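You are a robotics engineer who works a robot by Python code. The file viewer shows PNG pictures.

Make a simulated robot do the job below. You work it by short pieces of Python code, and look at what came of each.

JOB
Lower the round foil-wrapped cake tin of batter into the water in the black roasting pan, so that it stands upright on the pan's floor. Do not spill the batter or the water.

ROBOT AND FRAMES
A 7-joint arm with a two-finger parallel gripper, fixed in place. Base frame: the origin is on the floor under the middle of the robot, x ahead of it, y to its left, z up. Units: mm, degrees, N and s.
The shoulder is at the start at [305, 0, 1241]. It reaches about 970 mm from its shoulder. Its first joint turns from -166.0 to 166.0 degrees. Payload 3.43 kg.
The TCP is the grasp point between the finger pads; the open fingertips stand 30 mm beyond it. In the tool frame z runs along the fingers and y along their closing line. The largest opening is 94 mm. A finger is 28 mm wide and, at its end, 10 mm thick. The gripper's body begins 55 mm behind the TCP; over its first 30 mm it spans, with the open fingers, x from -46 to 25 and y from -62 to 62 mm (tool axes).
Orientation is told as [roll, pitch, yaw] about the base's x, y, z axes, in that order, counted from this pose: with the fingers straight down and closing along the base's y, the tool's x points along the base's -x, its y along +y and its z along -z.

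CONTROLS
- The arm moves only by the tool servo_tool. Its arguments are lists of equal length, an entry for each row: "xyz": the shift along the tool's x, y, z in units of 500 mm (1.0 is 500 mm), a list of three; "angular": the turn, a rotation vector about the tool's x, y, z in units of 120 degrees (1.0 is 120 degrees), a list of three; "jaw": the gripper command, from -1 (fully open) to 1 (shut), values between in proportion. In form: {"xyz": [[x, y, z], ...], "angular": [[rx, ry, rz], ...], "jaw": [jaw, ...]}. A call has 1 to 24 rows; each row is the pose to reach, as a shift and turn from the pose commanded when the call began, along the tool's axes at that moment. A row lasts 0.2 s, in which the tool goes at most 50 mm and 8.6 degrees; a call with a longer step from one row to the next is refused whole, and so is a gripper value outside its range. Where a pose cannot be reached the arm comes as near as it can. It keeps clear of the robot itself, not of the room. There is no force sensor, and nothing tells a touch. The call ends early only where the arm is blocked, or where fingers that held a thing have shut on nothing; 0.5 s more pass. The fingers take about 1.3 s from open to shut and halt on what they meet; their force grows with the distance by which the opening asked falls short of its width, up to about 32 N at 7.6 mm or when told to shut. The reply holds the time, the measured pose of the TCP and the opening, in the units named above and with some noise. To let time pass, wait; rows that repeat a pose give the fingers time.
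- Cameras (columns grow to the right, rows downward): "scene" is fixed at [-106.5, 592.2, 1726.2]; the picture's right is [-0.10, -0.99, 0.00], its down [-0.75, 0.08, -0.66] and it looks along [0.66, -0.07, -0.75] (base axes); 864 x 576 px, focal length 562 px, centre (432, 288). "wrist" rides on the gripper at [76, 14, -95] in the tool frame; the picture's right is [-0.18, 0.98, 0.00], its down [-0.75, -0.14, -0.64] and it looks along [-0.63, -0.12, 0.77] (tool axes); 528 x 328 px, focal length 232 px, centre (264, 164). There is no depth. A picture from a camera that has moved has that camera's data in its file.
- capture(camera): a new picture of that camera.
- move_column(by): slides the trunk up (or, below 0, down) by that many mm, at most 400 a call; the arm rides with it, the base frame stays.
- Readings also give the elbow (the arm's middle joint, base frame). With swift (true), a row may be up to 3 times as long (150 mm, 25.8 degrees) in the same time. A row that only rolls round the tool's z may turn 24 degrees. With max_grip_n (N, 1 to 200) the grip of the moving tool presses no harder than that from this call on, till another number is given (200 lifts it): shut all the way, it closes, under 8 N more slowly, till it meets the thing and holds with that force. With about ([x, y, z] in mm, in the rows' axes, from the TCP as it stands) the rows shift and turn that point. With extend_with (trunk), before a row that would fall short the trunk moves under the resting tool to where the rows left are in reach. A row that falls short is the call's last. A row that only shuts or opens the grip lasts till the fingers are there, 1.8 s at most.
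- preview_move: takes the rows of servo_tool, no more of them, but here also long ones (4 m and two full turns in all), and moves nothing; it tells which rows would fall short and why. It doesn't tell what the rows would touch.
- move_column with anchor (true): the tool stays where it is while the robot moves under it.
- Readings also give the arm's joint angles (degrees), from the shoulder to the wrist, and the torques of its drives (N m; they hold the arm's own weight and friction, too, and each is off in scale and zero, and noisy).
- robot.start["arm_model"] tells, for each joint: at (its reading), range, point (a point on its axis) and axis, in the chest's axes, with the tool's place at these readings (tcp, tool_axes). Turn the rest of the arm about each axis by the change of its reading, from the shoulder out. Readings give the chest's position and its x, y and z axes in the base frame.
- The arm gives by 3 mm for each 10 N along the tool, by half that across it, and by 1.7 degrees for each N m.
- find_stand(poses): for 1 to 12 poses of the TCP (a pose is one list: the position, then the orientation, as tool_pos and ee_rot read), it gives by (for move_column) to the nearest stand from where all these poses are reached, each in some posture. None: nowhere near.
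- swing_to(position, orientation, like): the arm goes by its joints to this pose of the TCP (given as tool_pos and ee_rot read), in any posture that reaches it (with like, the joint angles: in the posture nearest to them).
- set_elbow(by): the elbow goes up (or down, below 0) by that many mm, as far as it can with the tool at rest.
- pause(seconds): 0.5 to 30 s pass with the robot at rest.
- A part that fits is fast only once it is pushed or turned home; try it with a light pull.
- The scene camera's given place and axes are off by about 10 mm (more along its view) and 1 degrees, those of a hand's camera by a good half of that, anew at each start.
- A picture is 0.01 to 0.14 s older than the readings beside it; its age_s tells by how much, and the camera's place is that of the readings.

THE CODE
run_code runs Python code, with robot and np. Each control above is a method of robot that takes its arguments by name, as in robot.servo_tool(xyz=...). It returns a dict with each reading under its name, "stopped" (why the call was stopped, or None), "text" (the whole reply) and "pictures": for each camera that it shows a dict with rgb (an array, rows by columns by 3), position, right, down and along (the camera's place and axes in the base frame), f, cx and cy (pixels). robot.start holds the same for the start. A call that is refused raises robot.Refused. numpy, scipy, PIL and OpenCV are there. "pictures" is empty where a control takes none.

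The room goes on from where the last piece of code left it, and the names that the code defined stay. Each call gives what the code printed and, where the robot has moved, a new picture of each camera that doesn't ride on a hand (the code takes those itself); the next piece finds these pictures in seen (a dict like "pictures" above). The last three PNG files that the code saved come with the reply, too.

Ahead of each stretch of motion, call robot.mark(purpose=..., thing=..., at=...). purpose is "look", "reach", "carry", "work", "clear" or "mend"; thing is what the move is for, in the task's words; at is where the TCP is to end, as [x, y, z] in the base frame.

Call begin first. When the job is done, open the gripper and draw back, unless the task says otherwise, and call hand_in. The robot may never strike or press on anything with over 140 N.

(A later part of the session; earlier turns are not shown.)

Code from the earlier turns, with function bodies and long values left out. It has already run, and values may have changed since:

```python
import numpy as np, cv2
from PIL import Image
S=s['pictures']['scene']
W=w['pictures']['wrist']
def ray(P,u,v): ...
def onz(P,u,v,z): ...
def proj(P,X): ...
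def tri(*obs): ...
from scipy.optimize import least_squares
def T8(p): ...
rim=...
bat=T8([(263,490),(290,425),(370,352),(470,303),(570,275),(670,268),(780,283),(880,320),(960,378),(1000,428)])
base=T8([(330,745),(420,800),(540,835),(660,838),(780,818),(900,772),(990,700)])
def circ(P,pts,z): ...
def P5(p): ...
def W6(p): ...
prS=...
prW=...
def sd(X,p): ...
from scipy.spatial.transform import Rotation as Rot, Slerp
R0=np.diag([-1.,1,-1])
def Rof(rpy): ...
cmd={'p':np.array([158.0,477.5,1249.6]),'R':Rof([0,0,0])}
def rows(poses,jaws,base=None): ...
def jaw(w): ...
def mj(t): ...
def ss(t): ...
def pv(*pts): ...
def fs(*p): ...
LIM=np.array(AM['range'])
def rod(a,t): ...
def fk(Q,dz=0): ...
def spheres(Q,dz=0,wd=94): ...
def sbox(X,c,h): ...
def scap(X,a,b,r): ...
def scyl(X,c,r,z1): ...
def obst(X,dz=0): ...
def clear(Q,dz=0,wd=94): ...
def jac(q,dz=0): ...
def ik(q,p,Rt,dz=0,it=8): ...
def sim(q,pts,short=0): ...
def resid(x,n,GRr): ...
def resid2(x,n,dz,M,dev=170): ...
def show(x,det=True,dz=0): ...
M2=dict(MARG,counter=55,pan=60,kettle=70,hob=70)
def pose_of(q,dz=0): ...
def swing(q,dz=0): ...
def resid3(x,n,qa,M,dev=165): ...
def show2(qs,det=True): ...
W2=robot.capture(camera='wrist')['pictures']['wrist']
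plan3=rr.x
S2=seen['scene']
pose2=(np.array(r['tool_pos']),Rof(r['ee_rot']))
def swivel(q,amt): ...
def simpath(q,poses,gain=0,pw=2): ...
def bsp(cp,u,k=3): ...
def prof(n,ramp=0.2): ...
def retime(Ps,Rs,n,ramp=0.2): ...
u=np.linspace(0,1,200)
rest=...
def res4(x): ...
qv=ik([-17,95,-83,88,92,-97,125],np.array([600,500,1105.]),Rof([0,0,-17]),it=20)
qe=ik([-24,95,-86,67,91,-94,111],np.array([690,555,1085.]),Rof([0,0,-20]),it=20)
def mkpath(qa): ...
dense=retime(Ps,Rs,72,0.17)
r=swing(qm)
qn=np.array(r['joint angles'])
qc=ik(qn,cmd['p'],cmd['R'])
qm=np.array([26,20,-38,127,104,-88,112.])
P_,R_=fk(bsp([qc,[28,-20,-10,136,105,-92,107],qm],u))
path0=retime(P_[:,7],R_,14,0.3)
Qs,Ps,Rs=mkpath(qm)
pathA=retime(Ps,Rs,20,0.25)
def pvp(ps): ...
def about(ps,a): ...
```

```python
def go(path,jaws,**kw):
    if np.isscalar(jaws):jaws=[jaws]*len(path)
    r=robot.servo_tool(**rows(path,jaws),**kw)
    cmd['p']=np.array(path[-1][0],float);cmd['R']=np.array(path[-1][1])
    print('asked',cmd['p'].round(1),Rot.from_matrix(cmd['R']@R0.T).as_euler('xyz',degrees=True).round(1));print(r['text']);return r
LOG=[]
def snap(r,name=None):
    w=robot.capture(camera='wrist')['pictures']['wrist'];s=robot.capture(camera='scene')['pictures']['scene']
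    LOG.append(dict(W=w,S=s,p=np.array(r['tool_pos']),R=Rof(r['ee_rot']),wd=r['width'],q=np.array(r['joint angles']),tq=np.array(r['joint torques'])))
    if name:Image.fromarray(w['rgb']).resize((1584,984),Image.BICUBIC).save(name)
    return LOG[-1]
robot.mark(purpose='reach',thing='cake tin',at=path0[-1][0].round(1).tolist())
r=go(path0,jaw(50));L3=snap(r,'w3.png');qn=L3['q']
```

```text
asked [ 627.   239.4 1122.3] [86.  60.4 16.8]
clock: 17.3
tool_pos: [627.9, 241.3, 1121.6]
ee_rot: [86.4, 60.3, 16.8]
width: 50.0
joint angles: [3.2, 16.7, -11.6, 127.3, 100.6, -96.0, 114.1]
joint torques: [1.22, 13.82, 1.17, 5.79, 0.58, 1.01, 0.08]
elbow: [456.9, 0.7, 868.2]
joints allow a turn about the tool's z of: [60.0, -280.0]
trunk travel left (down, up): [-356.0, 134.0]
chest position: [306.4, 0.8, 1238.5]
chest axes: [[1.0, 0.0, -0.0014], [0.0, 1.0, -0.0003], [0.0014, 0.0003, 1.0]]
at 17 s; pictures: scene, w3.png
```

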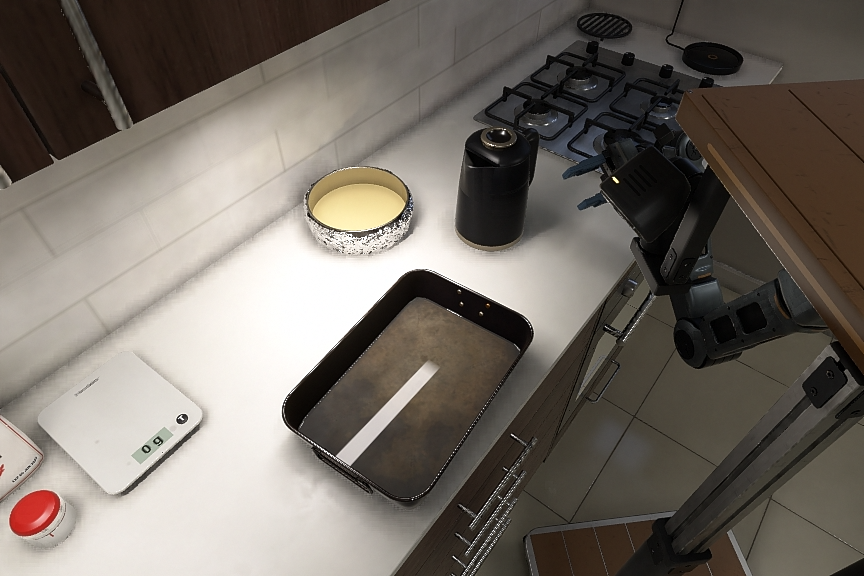

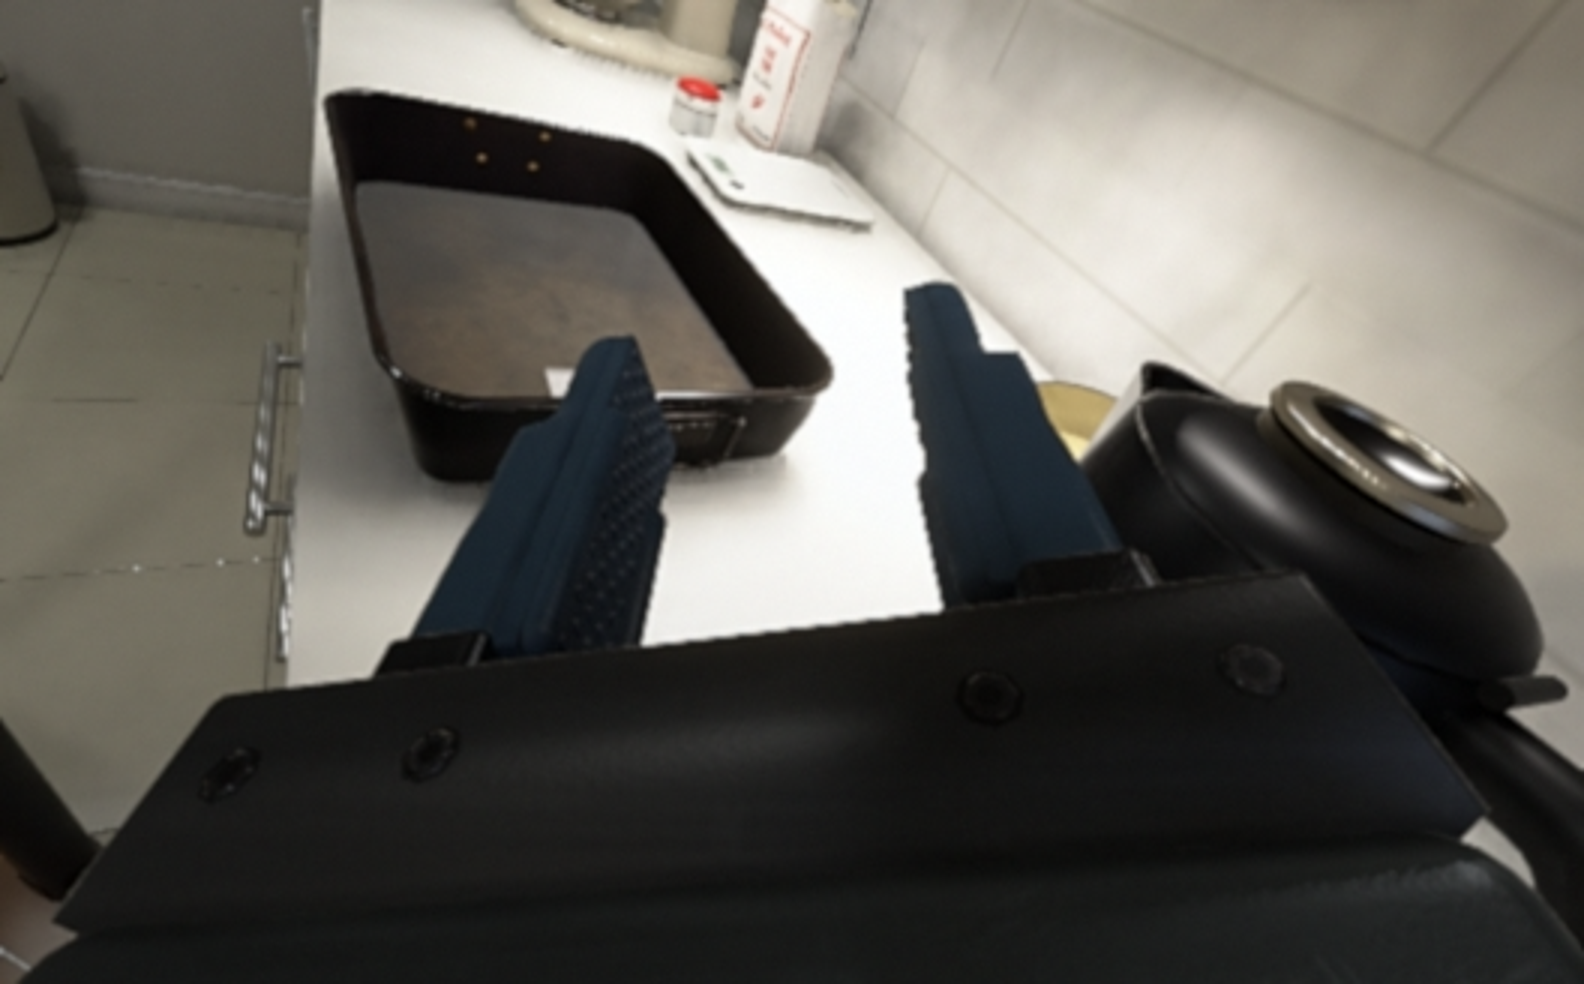

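```python
W3=L3['W']
print('knob',tri((S,498.5,137),(W3,1388/3,462/3)),'spout',tri((S,430+268/7,110+400/7),(W3,1147/3,365/3)))
print('T',tri((S,364/2,837/2),(W,1559/3,305/3),(W3,738/3,184/3)))
def ikl(q,p,Rt,it=4):
    q=np.array(q,float)
    for _ in range(it):
        P,R,J=jac(q);e=np.r_[p-P[7],Rot.from_matrix(Rt@R.T).as_rotvec()*300]
        dq=J.T@np.linalg.solve(J@J.T+1e-2*np.eye(6),e);qq=np.clip(q+dq,LIM[:,0],LIM[:,1]);bad=qq!=q+dq
        if bad.any():
            d0=np.where(bad,qq-q,0);J2=J*(~bad);dq=d0+J2.T@np.linalg.solve(J2@J2.T+1e-2*np.eye(6),e-J@d0)
        q=q+dq
    return q
def simq(q,poses,sub=1):
    Q=[];P,R=fk(q);p0,R0_=P[0,7],R[0]
    for p,R in poses:
        n=max(1,int(np.linalg.norm(p-p0)/12));sl=Slerp([0,1],Rot.from_matrix([R0_,R]))
        for t in np.arange(1,n+1)/n:q=ikl(q,p0+t*(p-p0),sl(t).as_matrix());Q.append(q)
        p0,R0_=p,R
    return np.array(Q)
def rep(Q):print('  ',Q[-1].round(),'el',fk(Q[-1])[0][0,3].round(),{k:v for k,v in clear(Q,wd=50).items() if v[0]<70})
print('servo all the way');Q=simq(qn,pathA);rep(Q)
for ps_ in rest:Q=simq(Q[-1],[ps_]);rep(Q)
M4=dict(M2,brk=40,kettle=55,counter=35)
rr=least_squares(lambda x:np.r_[resid3(x,1,qn,M4),(x[1]-112)*3],plan3,max_nfev=150);plan5=rr.x;print(rr.cost,pose_of(plan5));show2(np.vstack([qn,plan5]))
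for a in(-20,):show2(np.vstack([qn,swivel(plan5,a)]),False)
for a in(0,-20):
    Q=simq(swivel(plan5,a),[pathA[12],pathA[15],pathA[-1]]);rep(Q)
    for ps_ in rest:Q=simq(Q[-1],[ps_]);rep(Q)
```

```text
knob (array([ 778.3,  375.4, 1128.5]), [2.0, 2.0]) spout (array([ 722.2,  439.4, 1103.8]), [0.2, 0.2])
T (array([365.7, 943.1, 920.1]), [1.1, 1.4, 0.6])
servo all the way
   [ -26.   82.  -68.   67.   73. -107.  109.] el [ 648.  210. 1198.] {'counter': (11, 'el'), 'kettle': (56, 'h'), 'hob': (46, 'el'), 'cab': (14, 'fa')}
   [-31.  81. -69.  46.  69. -99. 109.] el [ 630.  238. 1195.] {'kettle': (28, 'h'), 'tin': (26, 'h'), 'cab': (48, 'fa')}
   [-32.  76. -71.  43.  67. -93. 107.] el [ 621.  239. 1158.] {'counter': (11, 'h'), 'kettle': (-10, 'fa'), 'tin': (-49, 'h')}
   [ -31.   84.  -68.   45.   70. -102.  109.] el [ 630.  240. 1216.] {'counter': (24, 'h'), 'kettle': (-4, 'fa'), 'tin': (-36, 'h'), 'cab': (55, 'fa')}
   [ -27.   75.  -72.  110.   81. -112.   98.] el [ 639.  209. 1148.] {'brk': (69, 'fa'), 'pan': (48, 'h'), 'kettle': (38, 'h'), 'tin': (66, 'h'), 'cab': (55, 'fa')}
   [ -24.   67.  -82.  109.   70. -105.   94.] el [ 631.  185. 1088.] {'counter': (16, 'h'), 'pan': (-62, 'h'), 'kettle': (65, 'el')}
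1831.7847889666373 (array([ 626.19809644,  284.35892203, 1164.2472099 ]), array([  3.09025215,   0.2226984 , -15.67514554]))
 seg 0 [ 18. 110. -83. 122. 109. -83. 120.] [ 626.  284. 1164.] len 269 dev 95.0 sink 0.0 {'plate': (72, 'ua'), 'brk': (39, 'h'), 'counter': (33, 'el'), 'kettle': (55, 'h'), 'hob': (63, 'fa')}
    el [529.  -6. 904.] wr [ 707.   87. 1202.] tcp [ 619.  270. 1174.] z [-0.43  0.89 -0.14]
    el [591. -15. 955.] wr [ 702.  125. 1266.] tcp [ 604.  296. 1208.] z [-0.48  0.83 -0.28]
    el [ 640.  -27. 1016.] wr [ 686.  162. 1317.] tcp [ 587.  316. 1225.] z [-0.48  0.75 -0.45]
    el [ 676.  -41. 1085.] wr [ 664.  197. 1353.] tcp [ 573.  330. 1227.] z [-0.44  0.65 -0.62]
    el [ 697.  -55. 1158.] wr [ 642.  228. 1373.] tcp [ 569.  336. 1215.] z [-0.36  0.53 -0.77]
    el [ 704.  -67. 1235.] wr [ 627.  253. 1379.] tcp [ 576.  332. 1197.] z [-0.25  0.39 -0.89]
    el [ 696.  -76. 1311.] wr [ 620.  269. 1376.] tcp [ 596.  315. 1178.] z [-0.12  0.22 -0.97]
    el [ 675.  -82. 1384.] wr [ 624.  273. 1369.] tcp [ 626.  284. 1164.] z [ 0.01  0.05 -1.  ]
 seg 0 [ 16.  99. -75. 122. 104. -95. 123.] [ 626.  284. 1164.] len 207 dev 70.0 sink 0.0 {'brk': (48, 'h'), 'counter': (33, 'el'), 'kettle': (55, 'h'), 'hob': (63, 'fa')}
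   [-24. 101. -99.  67. 103. -86. 110.] el [ 652.  198. 1309.] {'brk': (65, 'h'), 'kettle': (53, 'h'), 'cab': (14, 'fa')}
   [ -30.   94. -103.   46.  102.  -84.  110.] el [ 634.  235. 1263.] {'kettle': (28, 'h'), 'tin': (26, 'h'), 'cab': (43, 'fa')}
   [ -31.   89. -105.   43.  100.  -79.  109.] el [ 630.  241. 1221.] {'counter': (11, 'h'), 'kettle': (23, 'fa'), 'tin': (-49, 'h')}
   [ -30.   97. -101.   45.  103.  -87.  109.] el [ 632.  234. 1284.] {'counter': (24, 'h'), 'kettle': (27, 'h'), 'tin': (-36, 'h'), 'cab': (52, 'fa')}
   [-24. 102. -95. 110. 100. -81.  98.] el [ 651.  193. 1324.] {'brk': (58, 'fa'), 'pan': (48, 'h'), 'kettle': (38, 'h'), 'tin': (66, 'h'), 'cab': (49, 'fa')}
   [ -25.   94. -105.  109.   89.  -75.   99.] el [ 653.  207. 1260.] {'brk': (58, 'fa'), 'counter': (16, 'h'), 'pan': (-62, 'h')}
   [-24.  95. -90.  67.  94. -92. 111.] el [ 657.  198. 1274.] {'brk': (65, 'h'), 'kettle': (53, 'h'), 'cab': (14, 'fa')}
   [-30.  90. -92.  46.  92. -89. 110.] el [ 636.  233. 1242.] {'kettle': (28, 'h'), 'tin': (26, 'h'), 'cab': (48, 'fa')}
   [-31.  85. -94.  43.  89. -83. 109.] el [ 631.  237. 1202.] {'counter': (11, 'h'), 'kettle': (10, 'fa'), 'tin': (-49, 'h')}
   [-30.  93. -91.  45.  93. -92. 110.] el [ 635.  233. 1263.] {'counter': (24, 'h'), 'kettle': (19, 'fa'), 'tin': (-36, 'h'), 'cab': (55, 'fa')}
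   [-23.  94. -88. 110.  94. -91.  99.] el [ 659.  195. 1269.] {'brk': (61, 'fa'), 'pan': (48, 'h'), 'kettle': (38, 'h'), 'tin': (66, 'h'), 'cab': (55, 'fa')}
   [-24.  86. -98. 109.  83. -84.  99.] el [ 657.  197. 1206.] {'brk': (62, 'fa'), 'counter': (16, 'h'), 'pan': (-62, 'h')}
at 17 s; pictures: none, as the robot has not moved
```

```python
plan6=swivel(plan5,14);show2(np.vstack([qn,plan6]),False)
r=swing(plan6);L4=snap(r,'w4.png');qn=L4['q']
```

```text
seg 0 [ 19. 118. -88. 122. 114. -74. 116.] [ 626.  284. 1164.] len 314 dev 114.0 sink 0.0 {'plate': (52, 'ua'), 'brk': (32, 'h'), 'counter': (33, 'el'), 'kettle': (55, 'h'), 'hob': (63, 'fa')}
asked [ 626.2  284.4 1164.2] [  3.1   0.2 -15.7] [ 19.1 118.2 -88.  121.9 114.1 -74.2 116.4]
clock: 22.8
tool_pos: [626.2, 283.9, 1164.1]
ee_rot: [3.1, 0.4, -15.8]
width: 50.0
joint angles: [18.6, 110.9, -82.9, 122.1, 110.1, -81.9, 119.8]
joint torques: [1.33, 16.92, 8.8, -3.07, -0.1, 0.1, 0.09]
elbow: [672.5, -81.8, 1391.9]
trunk travel left (down, up): [-356.0, 134.0]
chest position: [306.6, 0.9, 1238.9]
chest axes: [[1.0, 0.0, -0.0016], [0.0, 1.0, -0.0004], [0.0016, 0.0004, 1.0]]
at 23 s; pictures: scene, w4.png
```

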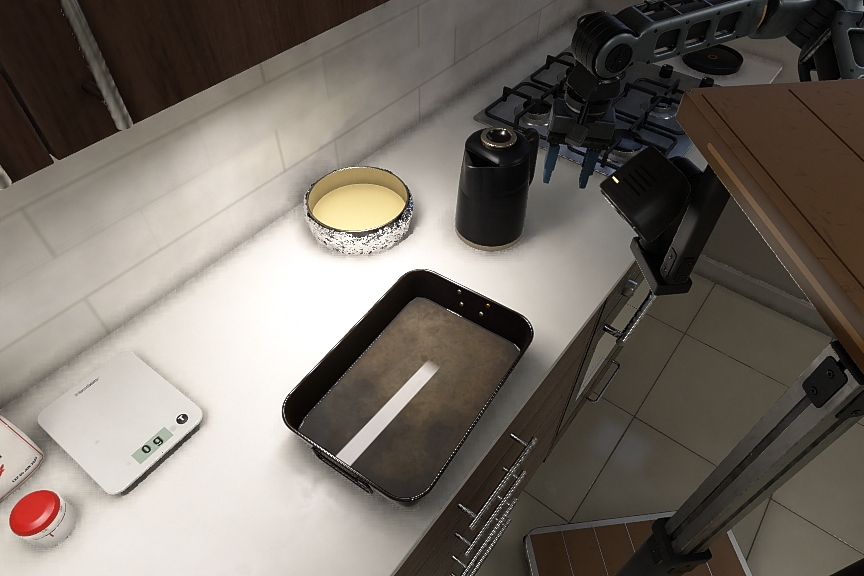

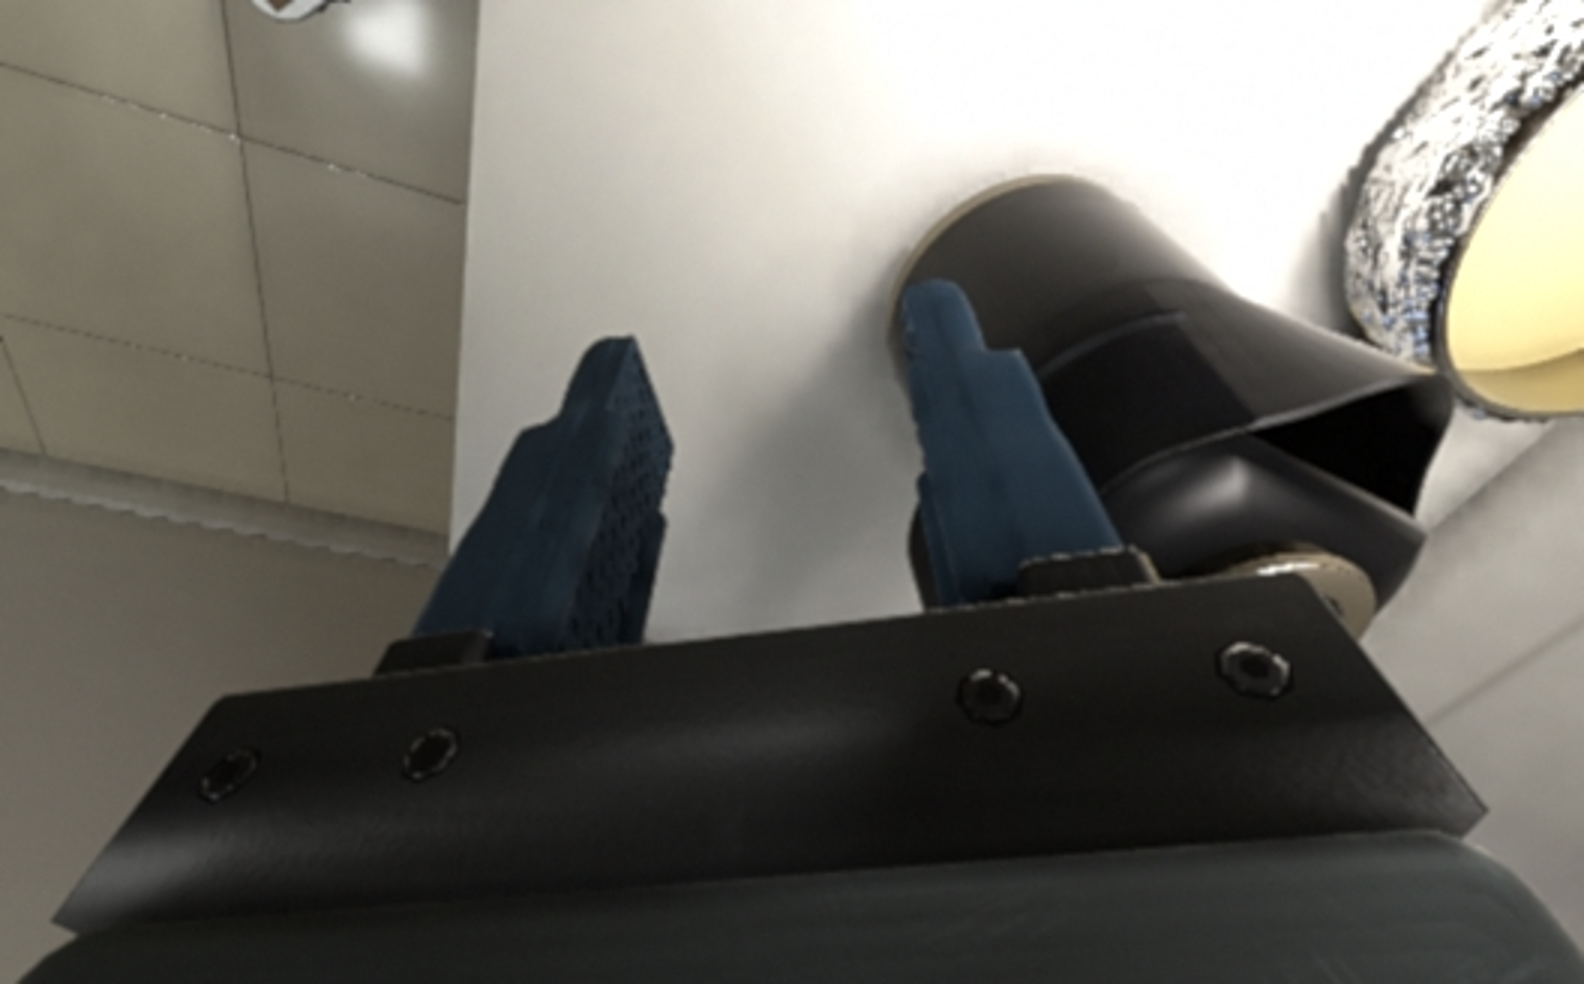

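```python
W4=L4['W']
def crop(P,box,k,curves=(),pts=(),g=0.7):
    x0,y0,x1,y1=box;im=P['rgb'][y0:y1,x0:x1].astype(float);im=(255*(im/255)**g).astype('uint8')
    im=np.ascontiguousarray(cv2.resize(im,None,fx=k,fy=k,interpolation=cv2.INTER_CUBIC))
    f=lambda X:((proj(P,X)-[x0,y0]+0.5)*k-0.5)
    for c in curves:
        c=np.array(c);c=c[(c-P['position'])@P['along']>20]
        for q in f(c):
            if abs(q).max()<5000:cv2.circle(im,tuple(int(round(a)) for a in q),1,(0,255,0),-1)
    for X in pts:cv2.circle(im,tuple(int(round(a)) for a in f(X)[0]),3,(255,0,0),-1)
    return im
def tips(p,R,wd):return [p+R@np.array([sx*9,sy*wd/2,30]) for sx in(1,-1) for sy in(1,-1)]
pose0=(np.array([158.0,477.5,1249.6]),Rof([-0.1,0,0]))
ims=[]
for P,(p,R),wd in[(S,pose0,94.3),(S2,pose2,94.3),(L3['S'],(L3['p'],L3['R']),50),(L4['S'],(L4['p'],L4['R']),50)]:
    c=proj(P,p)[0].astype(int);ims.append(crop(P,(c[0]-65,c[1]-45,c[0]+65,c[1]+45),6,pts=tips(p,R,wd)));print(c-[65,45])
Image.fromarray(np.vstack([np.hstack(ims[:2]),np.hstack(ims[2:])])).save('a.png')
th=np.linspace(0,2*np.pi,240)
def ring(c,r,z):return np.c_[c[0]+r*np.cos(th),c[1]+r*np.sin(th),np.full_like(th,z)]
Image.fromarray(crop(W4,(180,0,528,200),4,[ring([822.5,651.5],104.1,970),ring([822.5,651.5],108,908)],tips(L4['p'],L4['R'],50),1)).save('b.png')
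def rrect(c,a,hx,hy,rad,z):
    o=[]
    for i,(sx,sy) in enumerate([(1,1),(-1,1),(-1,-1),(1,-1)]):
        t=np.linspace(i*np.pi/2,(i+1)*np.pi/2,12);o.append(np.c_[sx*(hx-rad)+rad*np.cos(t),sy*(hy-rad)+rad*np.sin(t)])
    o=np.vstack(o+[o[0][:1]]);s=np.r_[0,np.cumsum(np.linalg.norm(np.diff(o,axis=0),axis=1))];t=np.arange(0,s[-1],4)
    o=np.c_[np.interp(t,s,o[:,0]),np.interp(t,s,o[:,1])];a=np.radians(a)
    return np.c_[o@np.array([[np.cos(a),np.sin(a)],[-np.sin(a),np.cos(a)]])+c,np.full(len(o),z)]
Image.fromarray(crop(W3,(90,10,300,175),7,[rrect([383,567],-40,185,128,42,984)])).save('c.png')
```

```text
[457 355]
[633 295]
[526 139]
[507 121]
at 23 s; pictures: a.png, b.png, c.png
```

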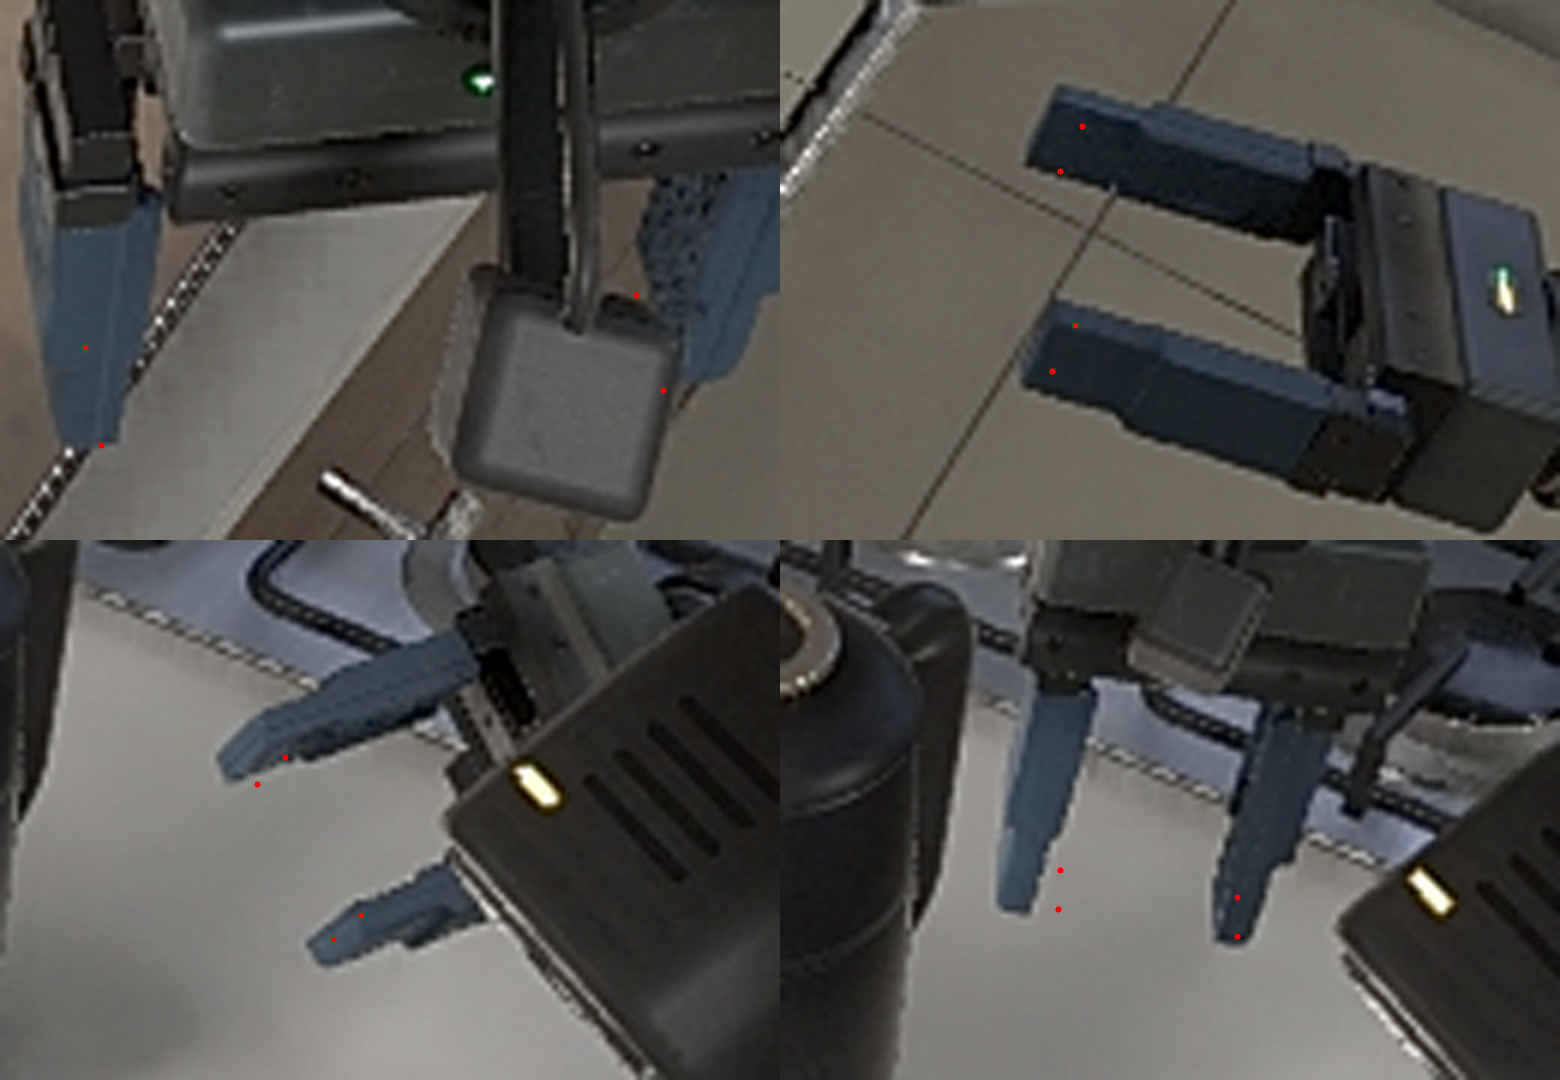

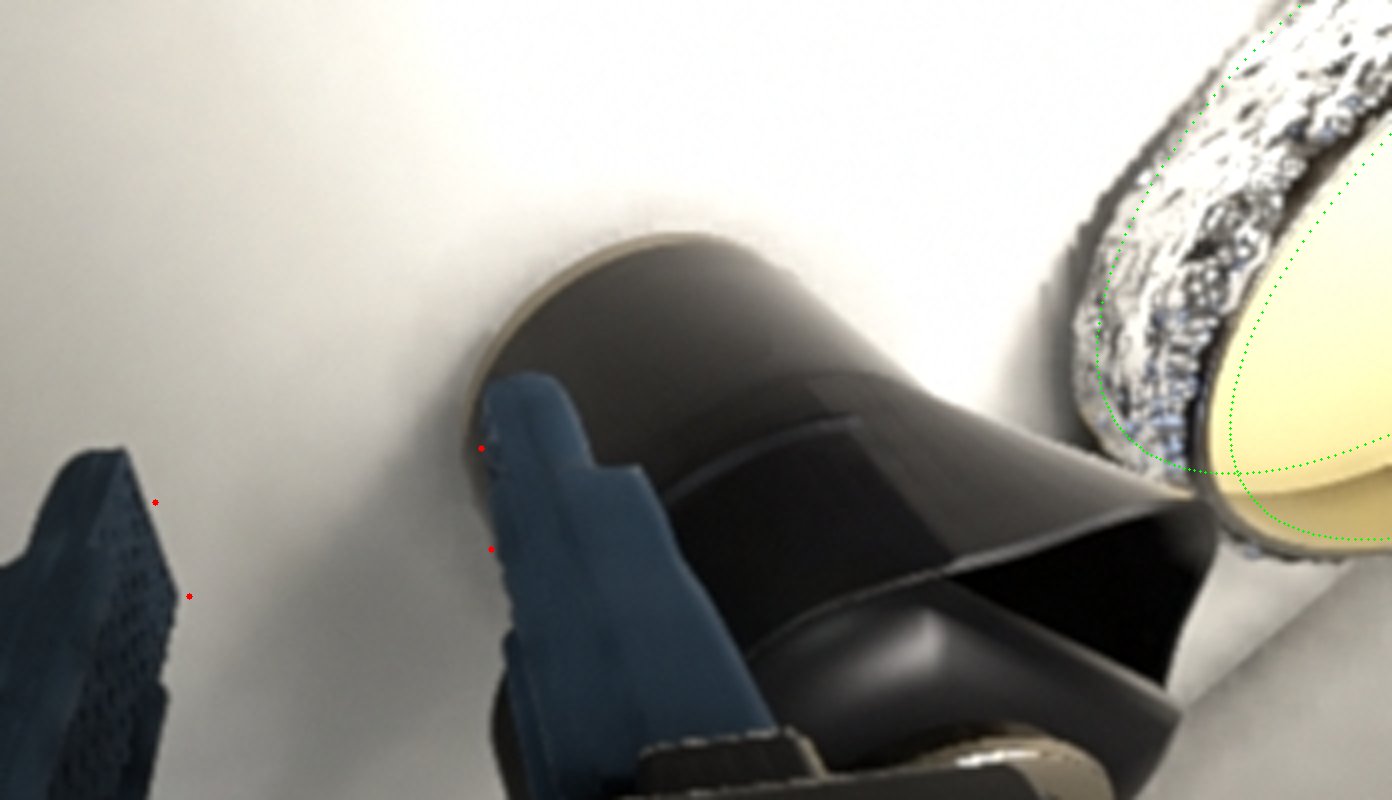

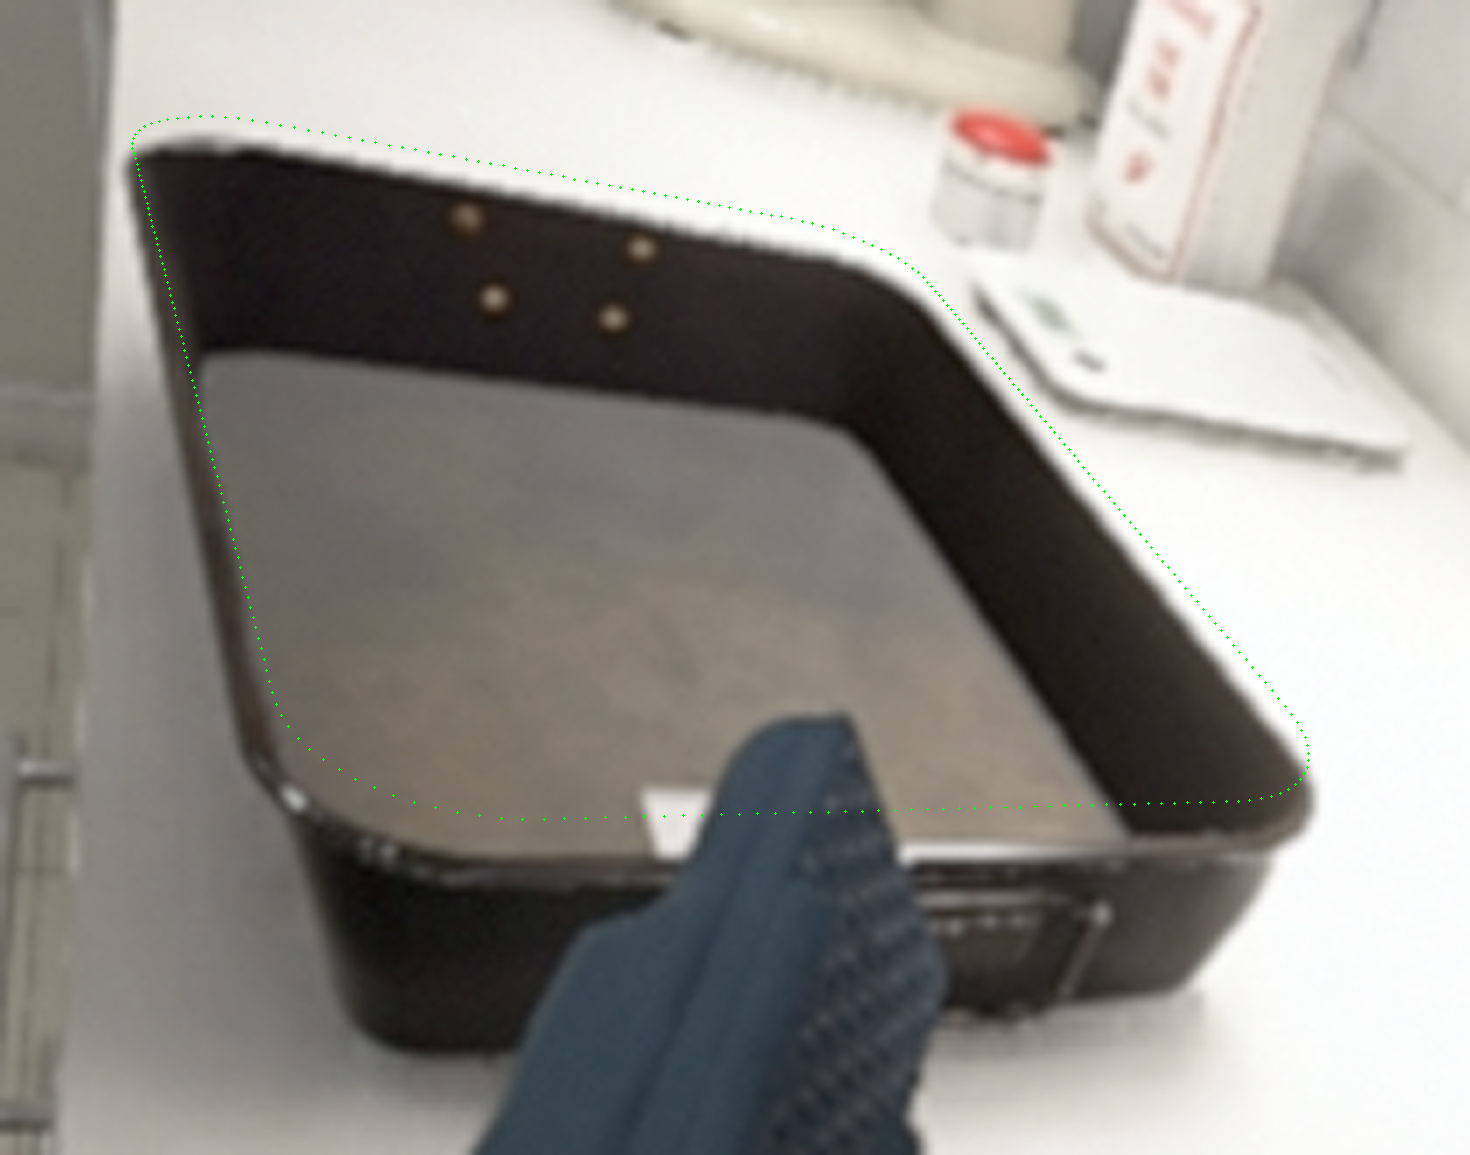

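```python
def px(pts,o,k):return (np.array(pts,float)+0.5)/k-0.5+o
V={'S':(S,None),'W0':(W,pose0),'W2':(W2,pose2),'W3':(W3,(L3['p'],L3['R'])),'W4':(W4,(L4['p'],L4['R']))}
def cam(key,th_):
    P,pose=V[key] if isinstance(key,str) else key;Q=dict(P)
    if pose is None:dp=th_['sp'];dr=th_['sr']
    else:dp=pose[1]@th_['wp'];dr=pose[1]@th_['wr']
    Rr=Rot.from_rotvec(dr,degrees=True).as_matrix();Q['position']=P['position']+dp
    for k in('right','down','along'):Q[k]=Rr@P[k]
    return Q
def toolpt(pose,sx,sy,wd,hx):return pose[0]+pose[1]@np.array([sx*hx,sy*wd/2,30])
p4=V['W4'][1]
FING=[('W4',p4,1,-1,50,px((123,449),(180,0),4)),('W4',p4,-1,-1,50,px((178,597),(180,0),4)),('W4',p4,1,1,50,px((484,382),(180,0),4)),
('W0',pose0,1,-1,94.3,px((526,355),(0,0),3)),('W0',pose0,-1,-1,94.3,px((576,465),(0,0),3)),('W0',pose0,1,1,94.3,px((1026,268),(0,0),3)),('W0',pose0,-1,1,94.3,px((1022,392),(0,0),3)),
('S',pose0,1,1,94.3,px((119,443),(457,355),6)),('S',pose2,1,1,94.3,px((1057-780,104),(633,295),6)),('S',pose2,-1,1,94.3,px((1026-780,162),(633,295),6)),('S',pose2,1,-1,94.3,px((1053-780,298),(633,295),6)),
('S',p4,1,1,50,px((250,374),(507,121),6)),('S',p4,1,-1,50,px((434,400),(507,121),6))]
PTS={'T':[('S',px((364,837),(0,0),2)),('W0',px((1559,305),(0,0),3)),('W3',px((1088,359),(90,10),7))],
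 'r1':[('S',P5([(958,270)])[0]),('W0',W6([(392,1066)])[0])],'r2':[('S',P5([(1055,319)])[0]),('W0',W6([(311,1033)])[0])],'r3':[('S',P5([(1089,279)])[0]),('W0',W6([(288,1078)])[0])],
 'r5':[('W3',px((641,248),(90,10),7)),('W0',W6([(1170,365)])[0])],'r6':[('W3',px((613,318),(90,10),7)),('W0',W6([(1087,328)])[0])],
 'knob':[('S',px((483,187),(430,110),7)),('W3',px((1385,452),(0,0),3))],
 'spout':[('S',px((268,398),(430,110),7)),('W3',px((1147,365),(0,0),3)),('W4',px((1205,500),(180,0),4))]}
CUR=[('rim','S',rim),('bat','S',bat),('base','S',base),('pan','S',prS),('pan','W0',prW),
 ('rim','W4',px([(1385,112),(1330,168),(1280,232),(1238,310),(1210,385),(1205,445),(1222,500),(1265,536),(1320,551),(1380,552)],(180,0),4)),
 ('bat','W4',px([(1240,493),(1290,491),(1340,481),(1385,466)],(180,0),4)),
 ('base','W4',px([(1270,10),(1205,85),(1140,165),(1095,245),(1075,330),(1082,410),(1110,452)],(180,0),4)),
 ('pan','W3',px([(133,160),(215,146),(400,175),(600,215),(800,256),(880,278),(940,325),(1100,520),(1290,752),(1308,805),(1270,848),(1100,856),(950,858),(620,870),(470,868),(380,850),(295,797),(255,735),(200,480)],(90,10),7)),
 ('wat','W3',px([(215,355),(300,355),(500,381),(700,406),(820,420),(862,448),(950,570),(1050,712),(1125,825)],(90,10),7)),
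 ('wat','S',P5([(148,890),(180,838),(300,703),(430,558),(560,410),(690,268),(735,237),(780,243),(920,313),(1030,372)])),
 ('wat','W0',W6([(760,115),(850,188),(1000,297),(1170,420),(1205,465),(1185,497),(1110,592),(755,913),(690,972),(568,1073),(450,1035),(325,981),(155,900)])),
 ('edge','W2',px([(250,418),(500,350),(750,282),(1000,213),(1300,134),(1560,66)],(0,0),3)),('edge','W0',px([(1000,0),(530,650)],(0,0),3)),('edge','W3',px([(320,20),(305,330),(290,660)],(0,0),3)),('edge','W4',px([(480,10),(463,280),(449,560)],(0,0),3)),('edge','S',np.array([(636,258),(540,385),(392,576.)]))]
TH={'sp':np.zeros(3),'sr':np.zeros(3),'wp':np.zeros(3),'wr':np.zeros(3),'hx':np.array([13.]),'c':np.array([822,645.]),'rim':np.array([104,968.]),'bat':np.array([102,925.]),'base':np.array([108.]),'zc':np.array([907.]),'pan':np.array([383,567,-40,185,128,42,980.]),'wat':np.array([175,118,25,920.]),'edge':np.array([-45,518.])}
for k,v in PTS.items():TH['p_'+k]=tri(*[(V[a][0],*b) for a,b in v])[0]
def planez(P,pts,z):
    d=P['along']+np.outer((pts[:,0]-P['cx'])/P['f'],P['right'])+np.outer((pts[:,1]-P['cy'])/P['f'],P['down']);return (P['position']+d*((z-P['position'][2])/d[:,2])[:,None])[:,:2]
def curve_res(kind,P,pts,t):
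    if kind in('rim','bat'):z=t[kind][1];f=lambda X:np.linalg.norm(X-t['c'],axis=1)-t[kind][0]
    elif kind=='base':z=t['zc'][0]+3;f=lambda X:np.linalg.norm(X-t['c'],axis=1)-t['base'][0]
    elif kind=='pan':z=t['pan'][6];f=lambda X:sd(X,t['pan'])
    elif kind=='wat':z=t['wat'][3];f=lambda X:sd(X,np.r_[t['pan'][:3],t['wat'][:3]])
    else:z=t['zc'][0];a=np.radians(t['edge'][0]);f=lambda X:X@[-np.sin(a),np.cos(a)]-t['edge'][1]
    e=f(planez(P,pts,z));g=np.hypot(f(planez(P,pts+[.5,0],z))-e,f(planez(P,pts+[0,.5],z))-e)*2
    return e/g/{'base':2,'edge':1.2}.get(kind,0.8)
def unpack(x):
    t={};i=0
    for k,v in TH.items():t[k]=x[i:i+len(v)];i+=len(v)
    return t
def bares(x,det=False):
    t=unpack(x);Cs={k:cam(k,t) for k in V};R=[('prior',np.r_[t['sp']/8,t['sr']/.7,t['wp']/4,t['wr']/.45,(t['hx']-13.5)/1,(t['rim'][0]-t['bat'][0]-1.5)/1.5])]
    for k,pose,sx,sy,wd,uv in FING:R.append(('f'+k,(proj(Cs[k],toolpt(pose,sx,sy,wd,t['hx'][0]))[0]-uv)/1.3))
    for n,obs in PTS.items():
        for k,uv in obs:R.append((n+k,(proj(Cs[k],t['p_'+n])[0]-uv)/(2 if n in('knob','spout') else 0.8)))
    for kind,k,pts in CUR:R.append((kind+k,curve_res(kind,Cs[k],pts,t)))
    if det:print([(n,round(float(np.sqrt((v**2).mean())),1)) for n,v in R])
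    return np.concatenate([v for n,v in R])
def ba():
    global TH
    r_=least_squares(bares,np.concatenate(list(TH.values())),loss='soft_l1');TH=unpack(r_.x);sg=unpack(np.sqrt(np.diag(np.linalg.inv(r_.jac.T@r_.jac))))
    for k in TH:print(k,TH[k].round(1),'+-',sg[k].round(1))
    bares(r_.x,True)
ba()
```

```text
sp [-4.1 12.5 -0.6] +- [1.6 2.5 3.1]
sr [-0.6 -0.1 -0.8] +- [0.2 0.1 0.1]
wp [-7.7  0.6  3.3] +- [0.6 0.5 0.8]
wr [ 0.2  0.4 -0.3] +- [0.1 0.1 0.1]
hx [13.3] +- [0.4]
c [826.  643.4] +- [1.8 1.6]
rim [105.1 964.8] +- [0.5 1.8]
bat [103.2 921.5] +- [1.2 2.3]
base [110.6] +- [1.9]
zc [901.7] +- [1.]
pan [388.  566.7 -40.2 188.5 129.9  42.9 971.8] +- [0.8 1.1 0.2 0.5 0.6 1.5 0.8]
wat [172.5 114.   23.3 911.1] +- [0.8 1.1 2.6 1.2]
edge [-44.7 518.9] +- [0.2 1.2]
p_T [364.5 938.  920.5] +- [2.  2.8 2.2]
p_r1 [540.8 465.1 932.6] +- [10.8  2.3 11.9]
p_r2 [511.6 434.2 935.5] +- [11.4  3.  13.1]
p_r3 [504.4 425.6 965.7] +- [10.4  2.9 11.5]
p_r5 [266.6 708.1 962.4] +- [1.5 1.9 2. ]
p_r6 [263.8 697.5 936.5] +- [1.6 2.  2.2]
p_knob [ 770.8  369.6 1131. ] +- [2.7 3.5 1.8]
p_spout [ 721.2  432.9 1104. ] +- [2.6 2.2 2.2]
[('prior', 0.9), ('fW4', 0.2), ('fW4', 0.1), ('fW4', 1.7), ('fW0', 1.0), ('fW0', 1.4), ('fW0', 0.3), ('fW0', 0.3), ('fS', 0.4), ('fS', 0.3), ('fS', 0.5), ('fS', 0.2), ('fS', 0.5), ('fS', 0.1), ('TS', 0.5), ('TW0', 0.5), ('TW3', 0.1), ('r1S', 0.2), ('r1W0', 0.3), ('r2S', 0.2), ('r2W0', 0.3), ('r3S', 0.2), ('r3W0', 0.3), ('r5W3', 0.1), ('r5W0', 0.1), ('r6W3', 0.5), ('r6W0', 0.3), ('knobS', 0.0), ('knobW3', 0.0), ('spoutS', 0.2), ('spoutW3', 0.7), ('spoutW4', 0.4), ('rimS', 0.4), ('batS', 0.5), ('baseS', 0.4), ('panS', 0.7), ('panW0', 0.6), ('rimW4', 0.8), ('batW4', 0.2), ('baseW4', 0.4), ('panW3', 0.6), ('watW3', 0.7), ('watS', 0.5), ('watW0', 0.7), ('edgeW2',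 1.1), ('edgeW0', 0.7), ('edgeW3', 0.7), ('edgeW4', 0.7), ('edgeS', 2.0)]
at 23 s; pictures: none, as the robot has not moved
```

```python
_ob=obst
def obst(X,dz=0):
    o=_ob(X,dz)
    o['kettle']=np.minimum.reduce([scyl(X,[772,370],78,1000),scyl(X,[772,370],68,1108),scyl(X,[772,370],38,1133),scap(X,[745,403,1080],[725,428,1096],9),scap(X,[772,370,1075],[745,403,1075],30),scap(X,[810,325,1110],[850,275,1100],22)])
    return o
def grip_pose(phi,z,rad=None):
    rad=rad or TH['rim'][0]
    return (np.r_[TH['c']+rad*np.array([np.cos(np.radians(phi)),np.sin(np.radians(phi))]),z],Rof([0,0,phi+90]))
PHI=-135
pg=grip_pose(PHI,1022)
Ps=bsp([cmd['p'],[590,390,1155],[595,530,1115],[735,570,1075],pg[0]],u);Rs=Slerp([0,1],Rot.from_matrix([cmd['R'],pg[1]]))(u).as_matrix()
pathB=retime(Ps,Rs,15,0.35)
Q=simq(qn,pathB);rep(Q)
end=TH['pan'][:2]+105*np.array([np.cos(np.radians(-70)),np.sin(np.radians(-70))])
rest=[grip_pose(PHI,958),grip_pose(PHI,1060),(np.r_[end,1060],Rof([0,0,20])),(np.r_[end,960],Rof([0,0,20]))]
for ps_ in rest:Q=simq(Q[-1],[ps_]);rep(Q)
print(pvp(pathB+rest))
```

```text
rows needed 8.3 max step 0.74
   [ -29.   95. -105.   49.  103.  -82.  122.] el [ 637.  231. 1266.] {'brk': (60, 'h'), 'kettle': (55, 'h'), 'tin': (18, 'h'), 'cab': (8, 'fa')}
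   [ -30.   90. -106.   47.  101.  -78.  122.] el [ 634.  236. 1230.] {'counter': (14, 'h'), 'kettle': (29, 'fa'), 'tin': (-46, 'h')}
   [ -29.   98. -103.   49.  105.  -85.  122.] el [ 635.  230. 1286.] {'counter': (27, 'h'), 'kettle': (38, 'fa'), 'tin': (-33, 'h'), 'cab': (57, 'fa')}
   [-24. 104. -97. 114. 100. -78. 116.] el [ 648.  195. 1332.] {'brk': (45, 'fa'), 'pan': (38, 'h'), 'kettle': (51, 'h'), 'tin': (56, 'h'), 'cab': (55, 'fa')}
   [ -26.   96. -107.  112.   89.  -72.  118.] el [ 650.  210. 1273.] {'brk': (46, 'fa'), 'counter': (16, 'h'), 'pan': (-62, 'h')}
every row is in reach
at 23 s; pictures: scene
```

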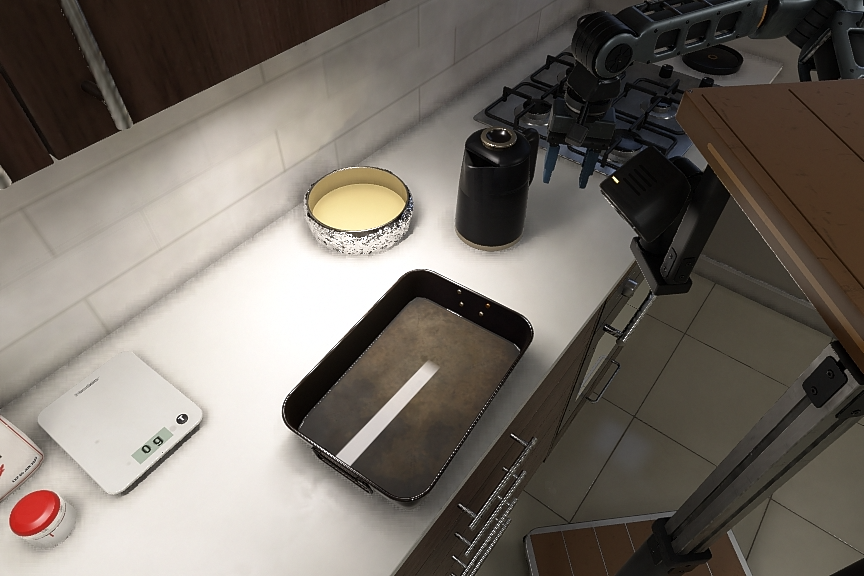

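```python
Ps=bsp([cmd['p'],[585,390,1145],[590,530,1100],[735,570,1065],pg[0]],u)
pathB=retime(Ps,Rs,15,0.35);Q=simq(qn,pathB);rep(Q);assert clear(Q,wd=50)['kettle'][0]>40
robot.mark(purpose='reach',thing='cake tin',at=pg[0].round(1).tolist())
r=go(pathB,jaw(40));L5=snap(r);qn=L5['q'];V['W5']=(L5['W'],(L5['p'],L5['R']))
def tinrings(t=None):
    t=t or TH;return [ring(t['c'],*t['rim']),ring(t['c'],*t['bat']),ring(t['c'],t['base'][0],t['zc'][0]+3)]
def tips(p,R,wd):return [p+R@np.array([sx*13.3,sy*wd/2,30]) for sx in(1,-1) for sy in(1,-1)]
Image.fromarray(crop(cam('W5',TH),(140,0,528,240),4,tinrings(),tips(L5['p'],L5['R'],L5['wd']),1)).save('b.png')
Image.fromarray(crop(cam((L5['S'],None),TH),(280,40,560,270),5,tinrings(),tips(L5['p'],L5['R'],L5['wd']),.8)).save('a.png')
```

```text
rows needed 8.3 max step 0.74
   [ -29.   95. -104.   49.  103.  -82.  122.] el [ 637.  231. 1266.] {'brk': (60, 'h'), 'pan': (66, 'h'), 'kettle': (54, 'h'), 'tin': (18, 'h'), 'cab': (21, 'fa')}
asked [ 751.7  569.  1022. ] [  0.   0. -45.]
clock: 26.7
tool_pos: [753.1, 567.9, 1023.4]
ee_rot: [-0.2, -0.1, -45.0]
width: 39.8
joint angles: [-28.7, 93.8, -100.7, 50.1, 99.7, -84.4, 123.0]
joint torques: [0.59, 28.73, 7.24, -0.95, -0.09, 0.07, 0.08]
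elbow: [640.8, 226.2, 1260.1]
joints allow a turn about the tool's z of: [50.0, -290.0]
trunk travel left (down, up): [-356.0, 134.0]
chest position: [307.2, 1.9, 1238.6]
chest axes: [[1.0, 0.0, -0.0016], [0.0, 1.0, -0.0011], [0.0016, 0.0011, 1.0]]
at 27 s; pictures: scene, b.png, a.png
```

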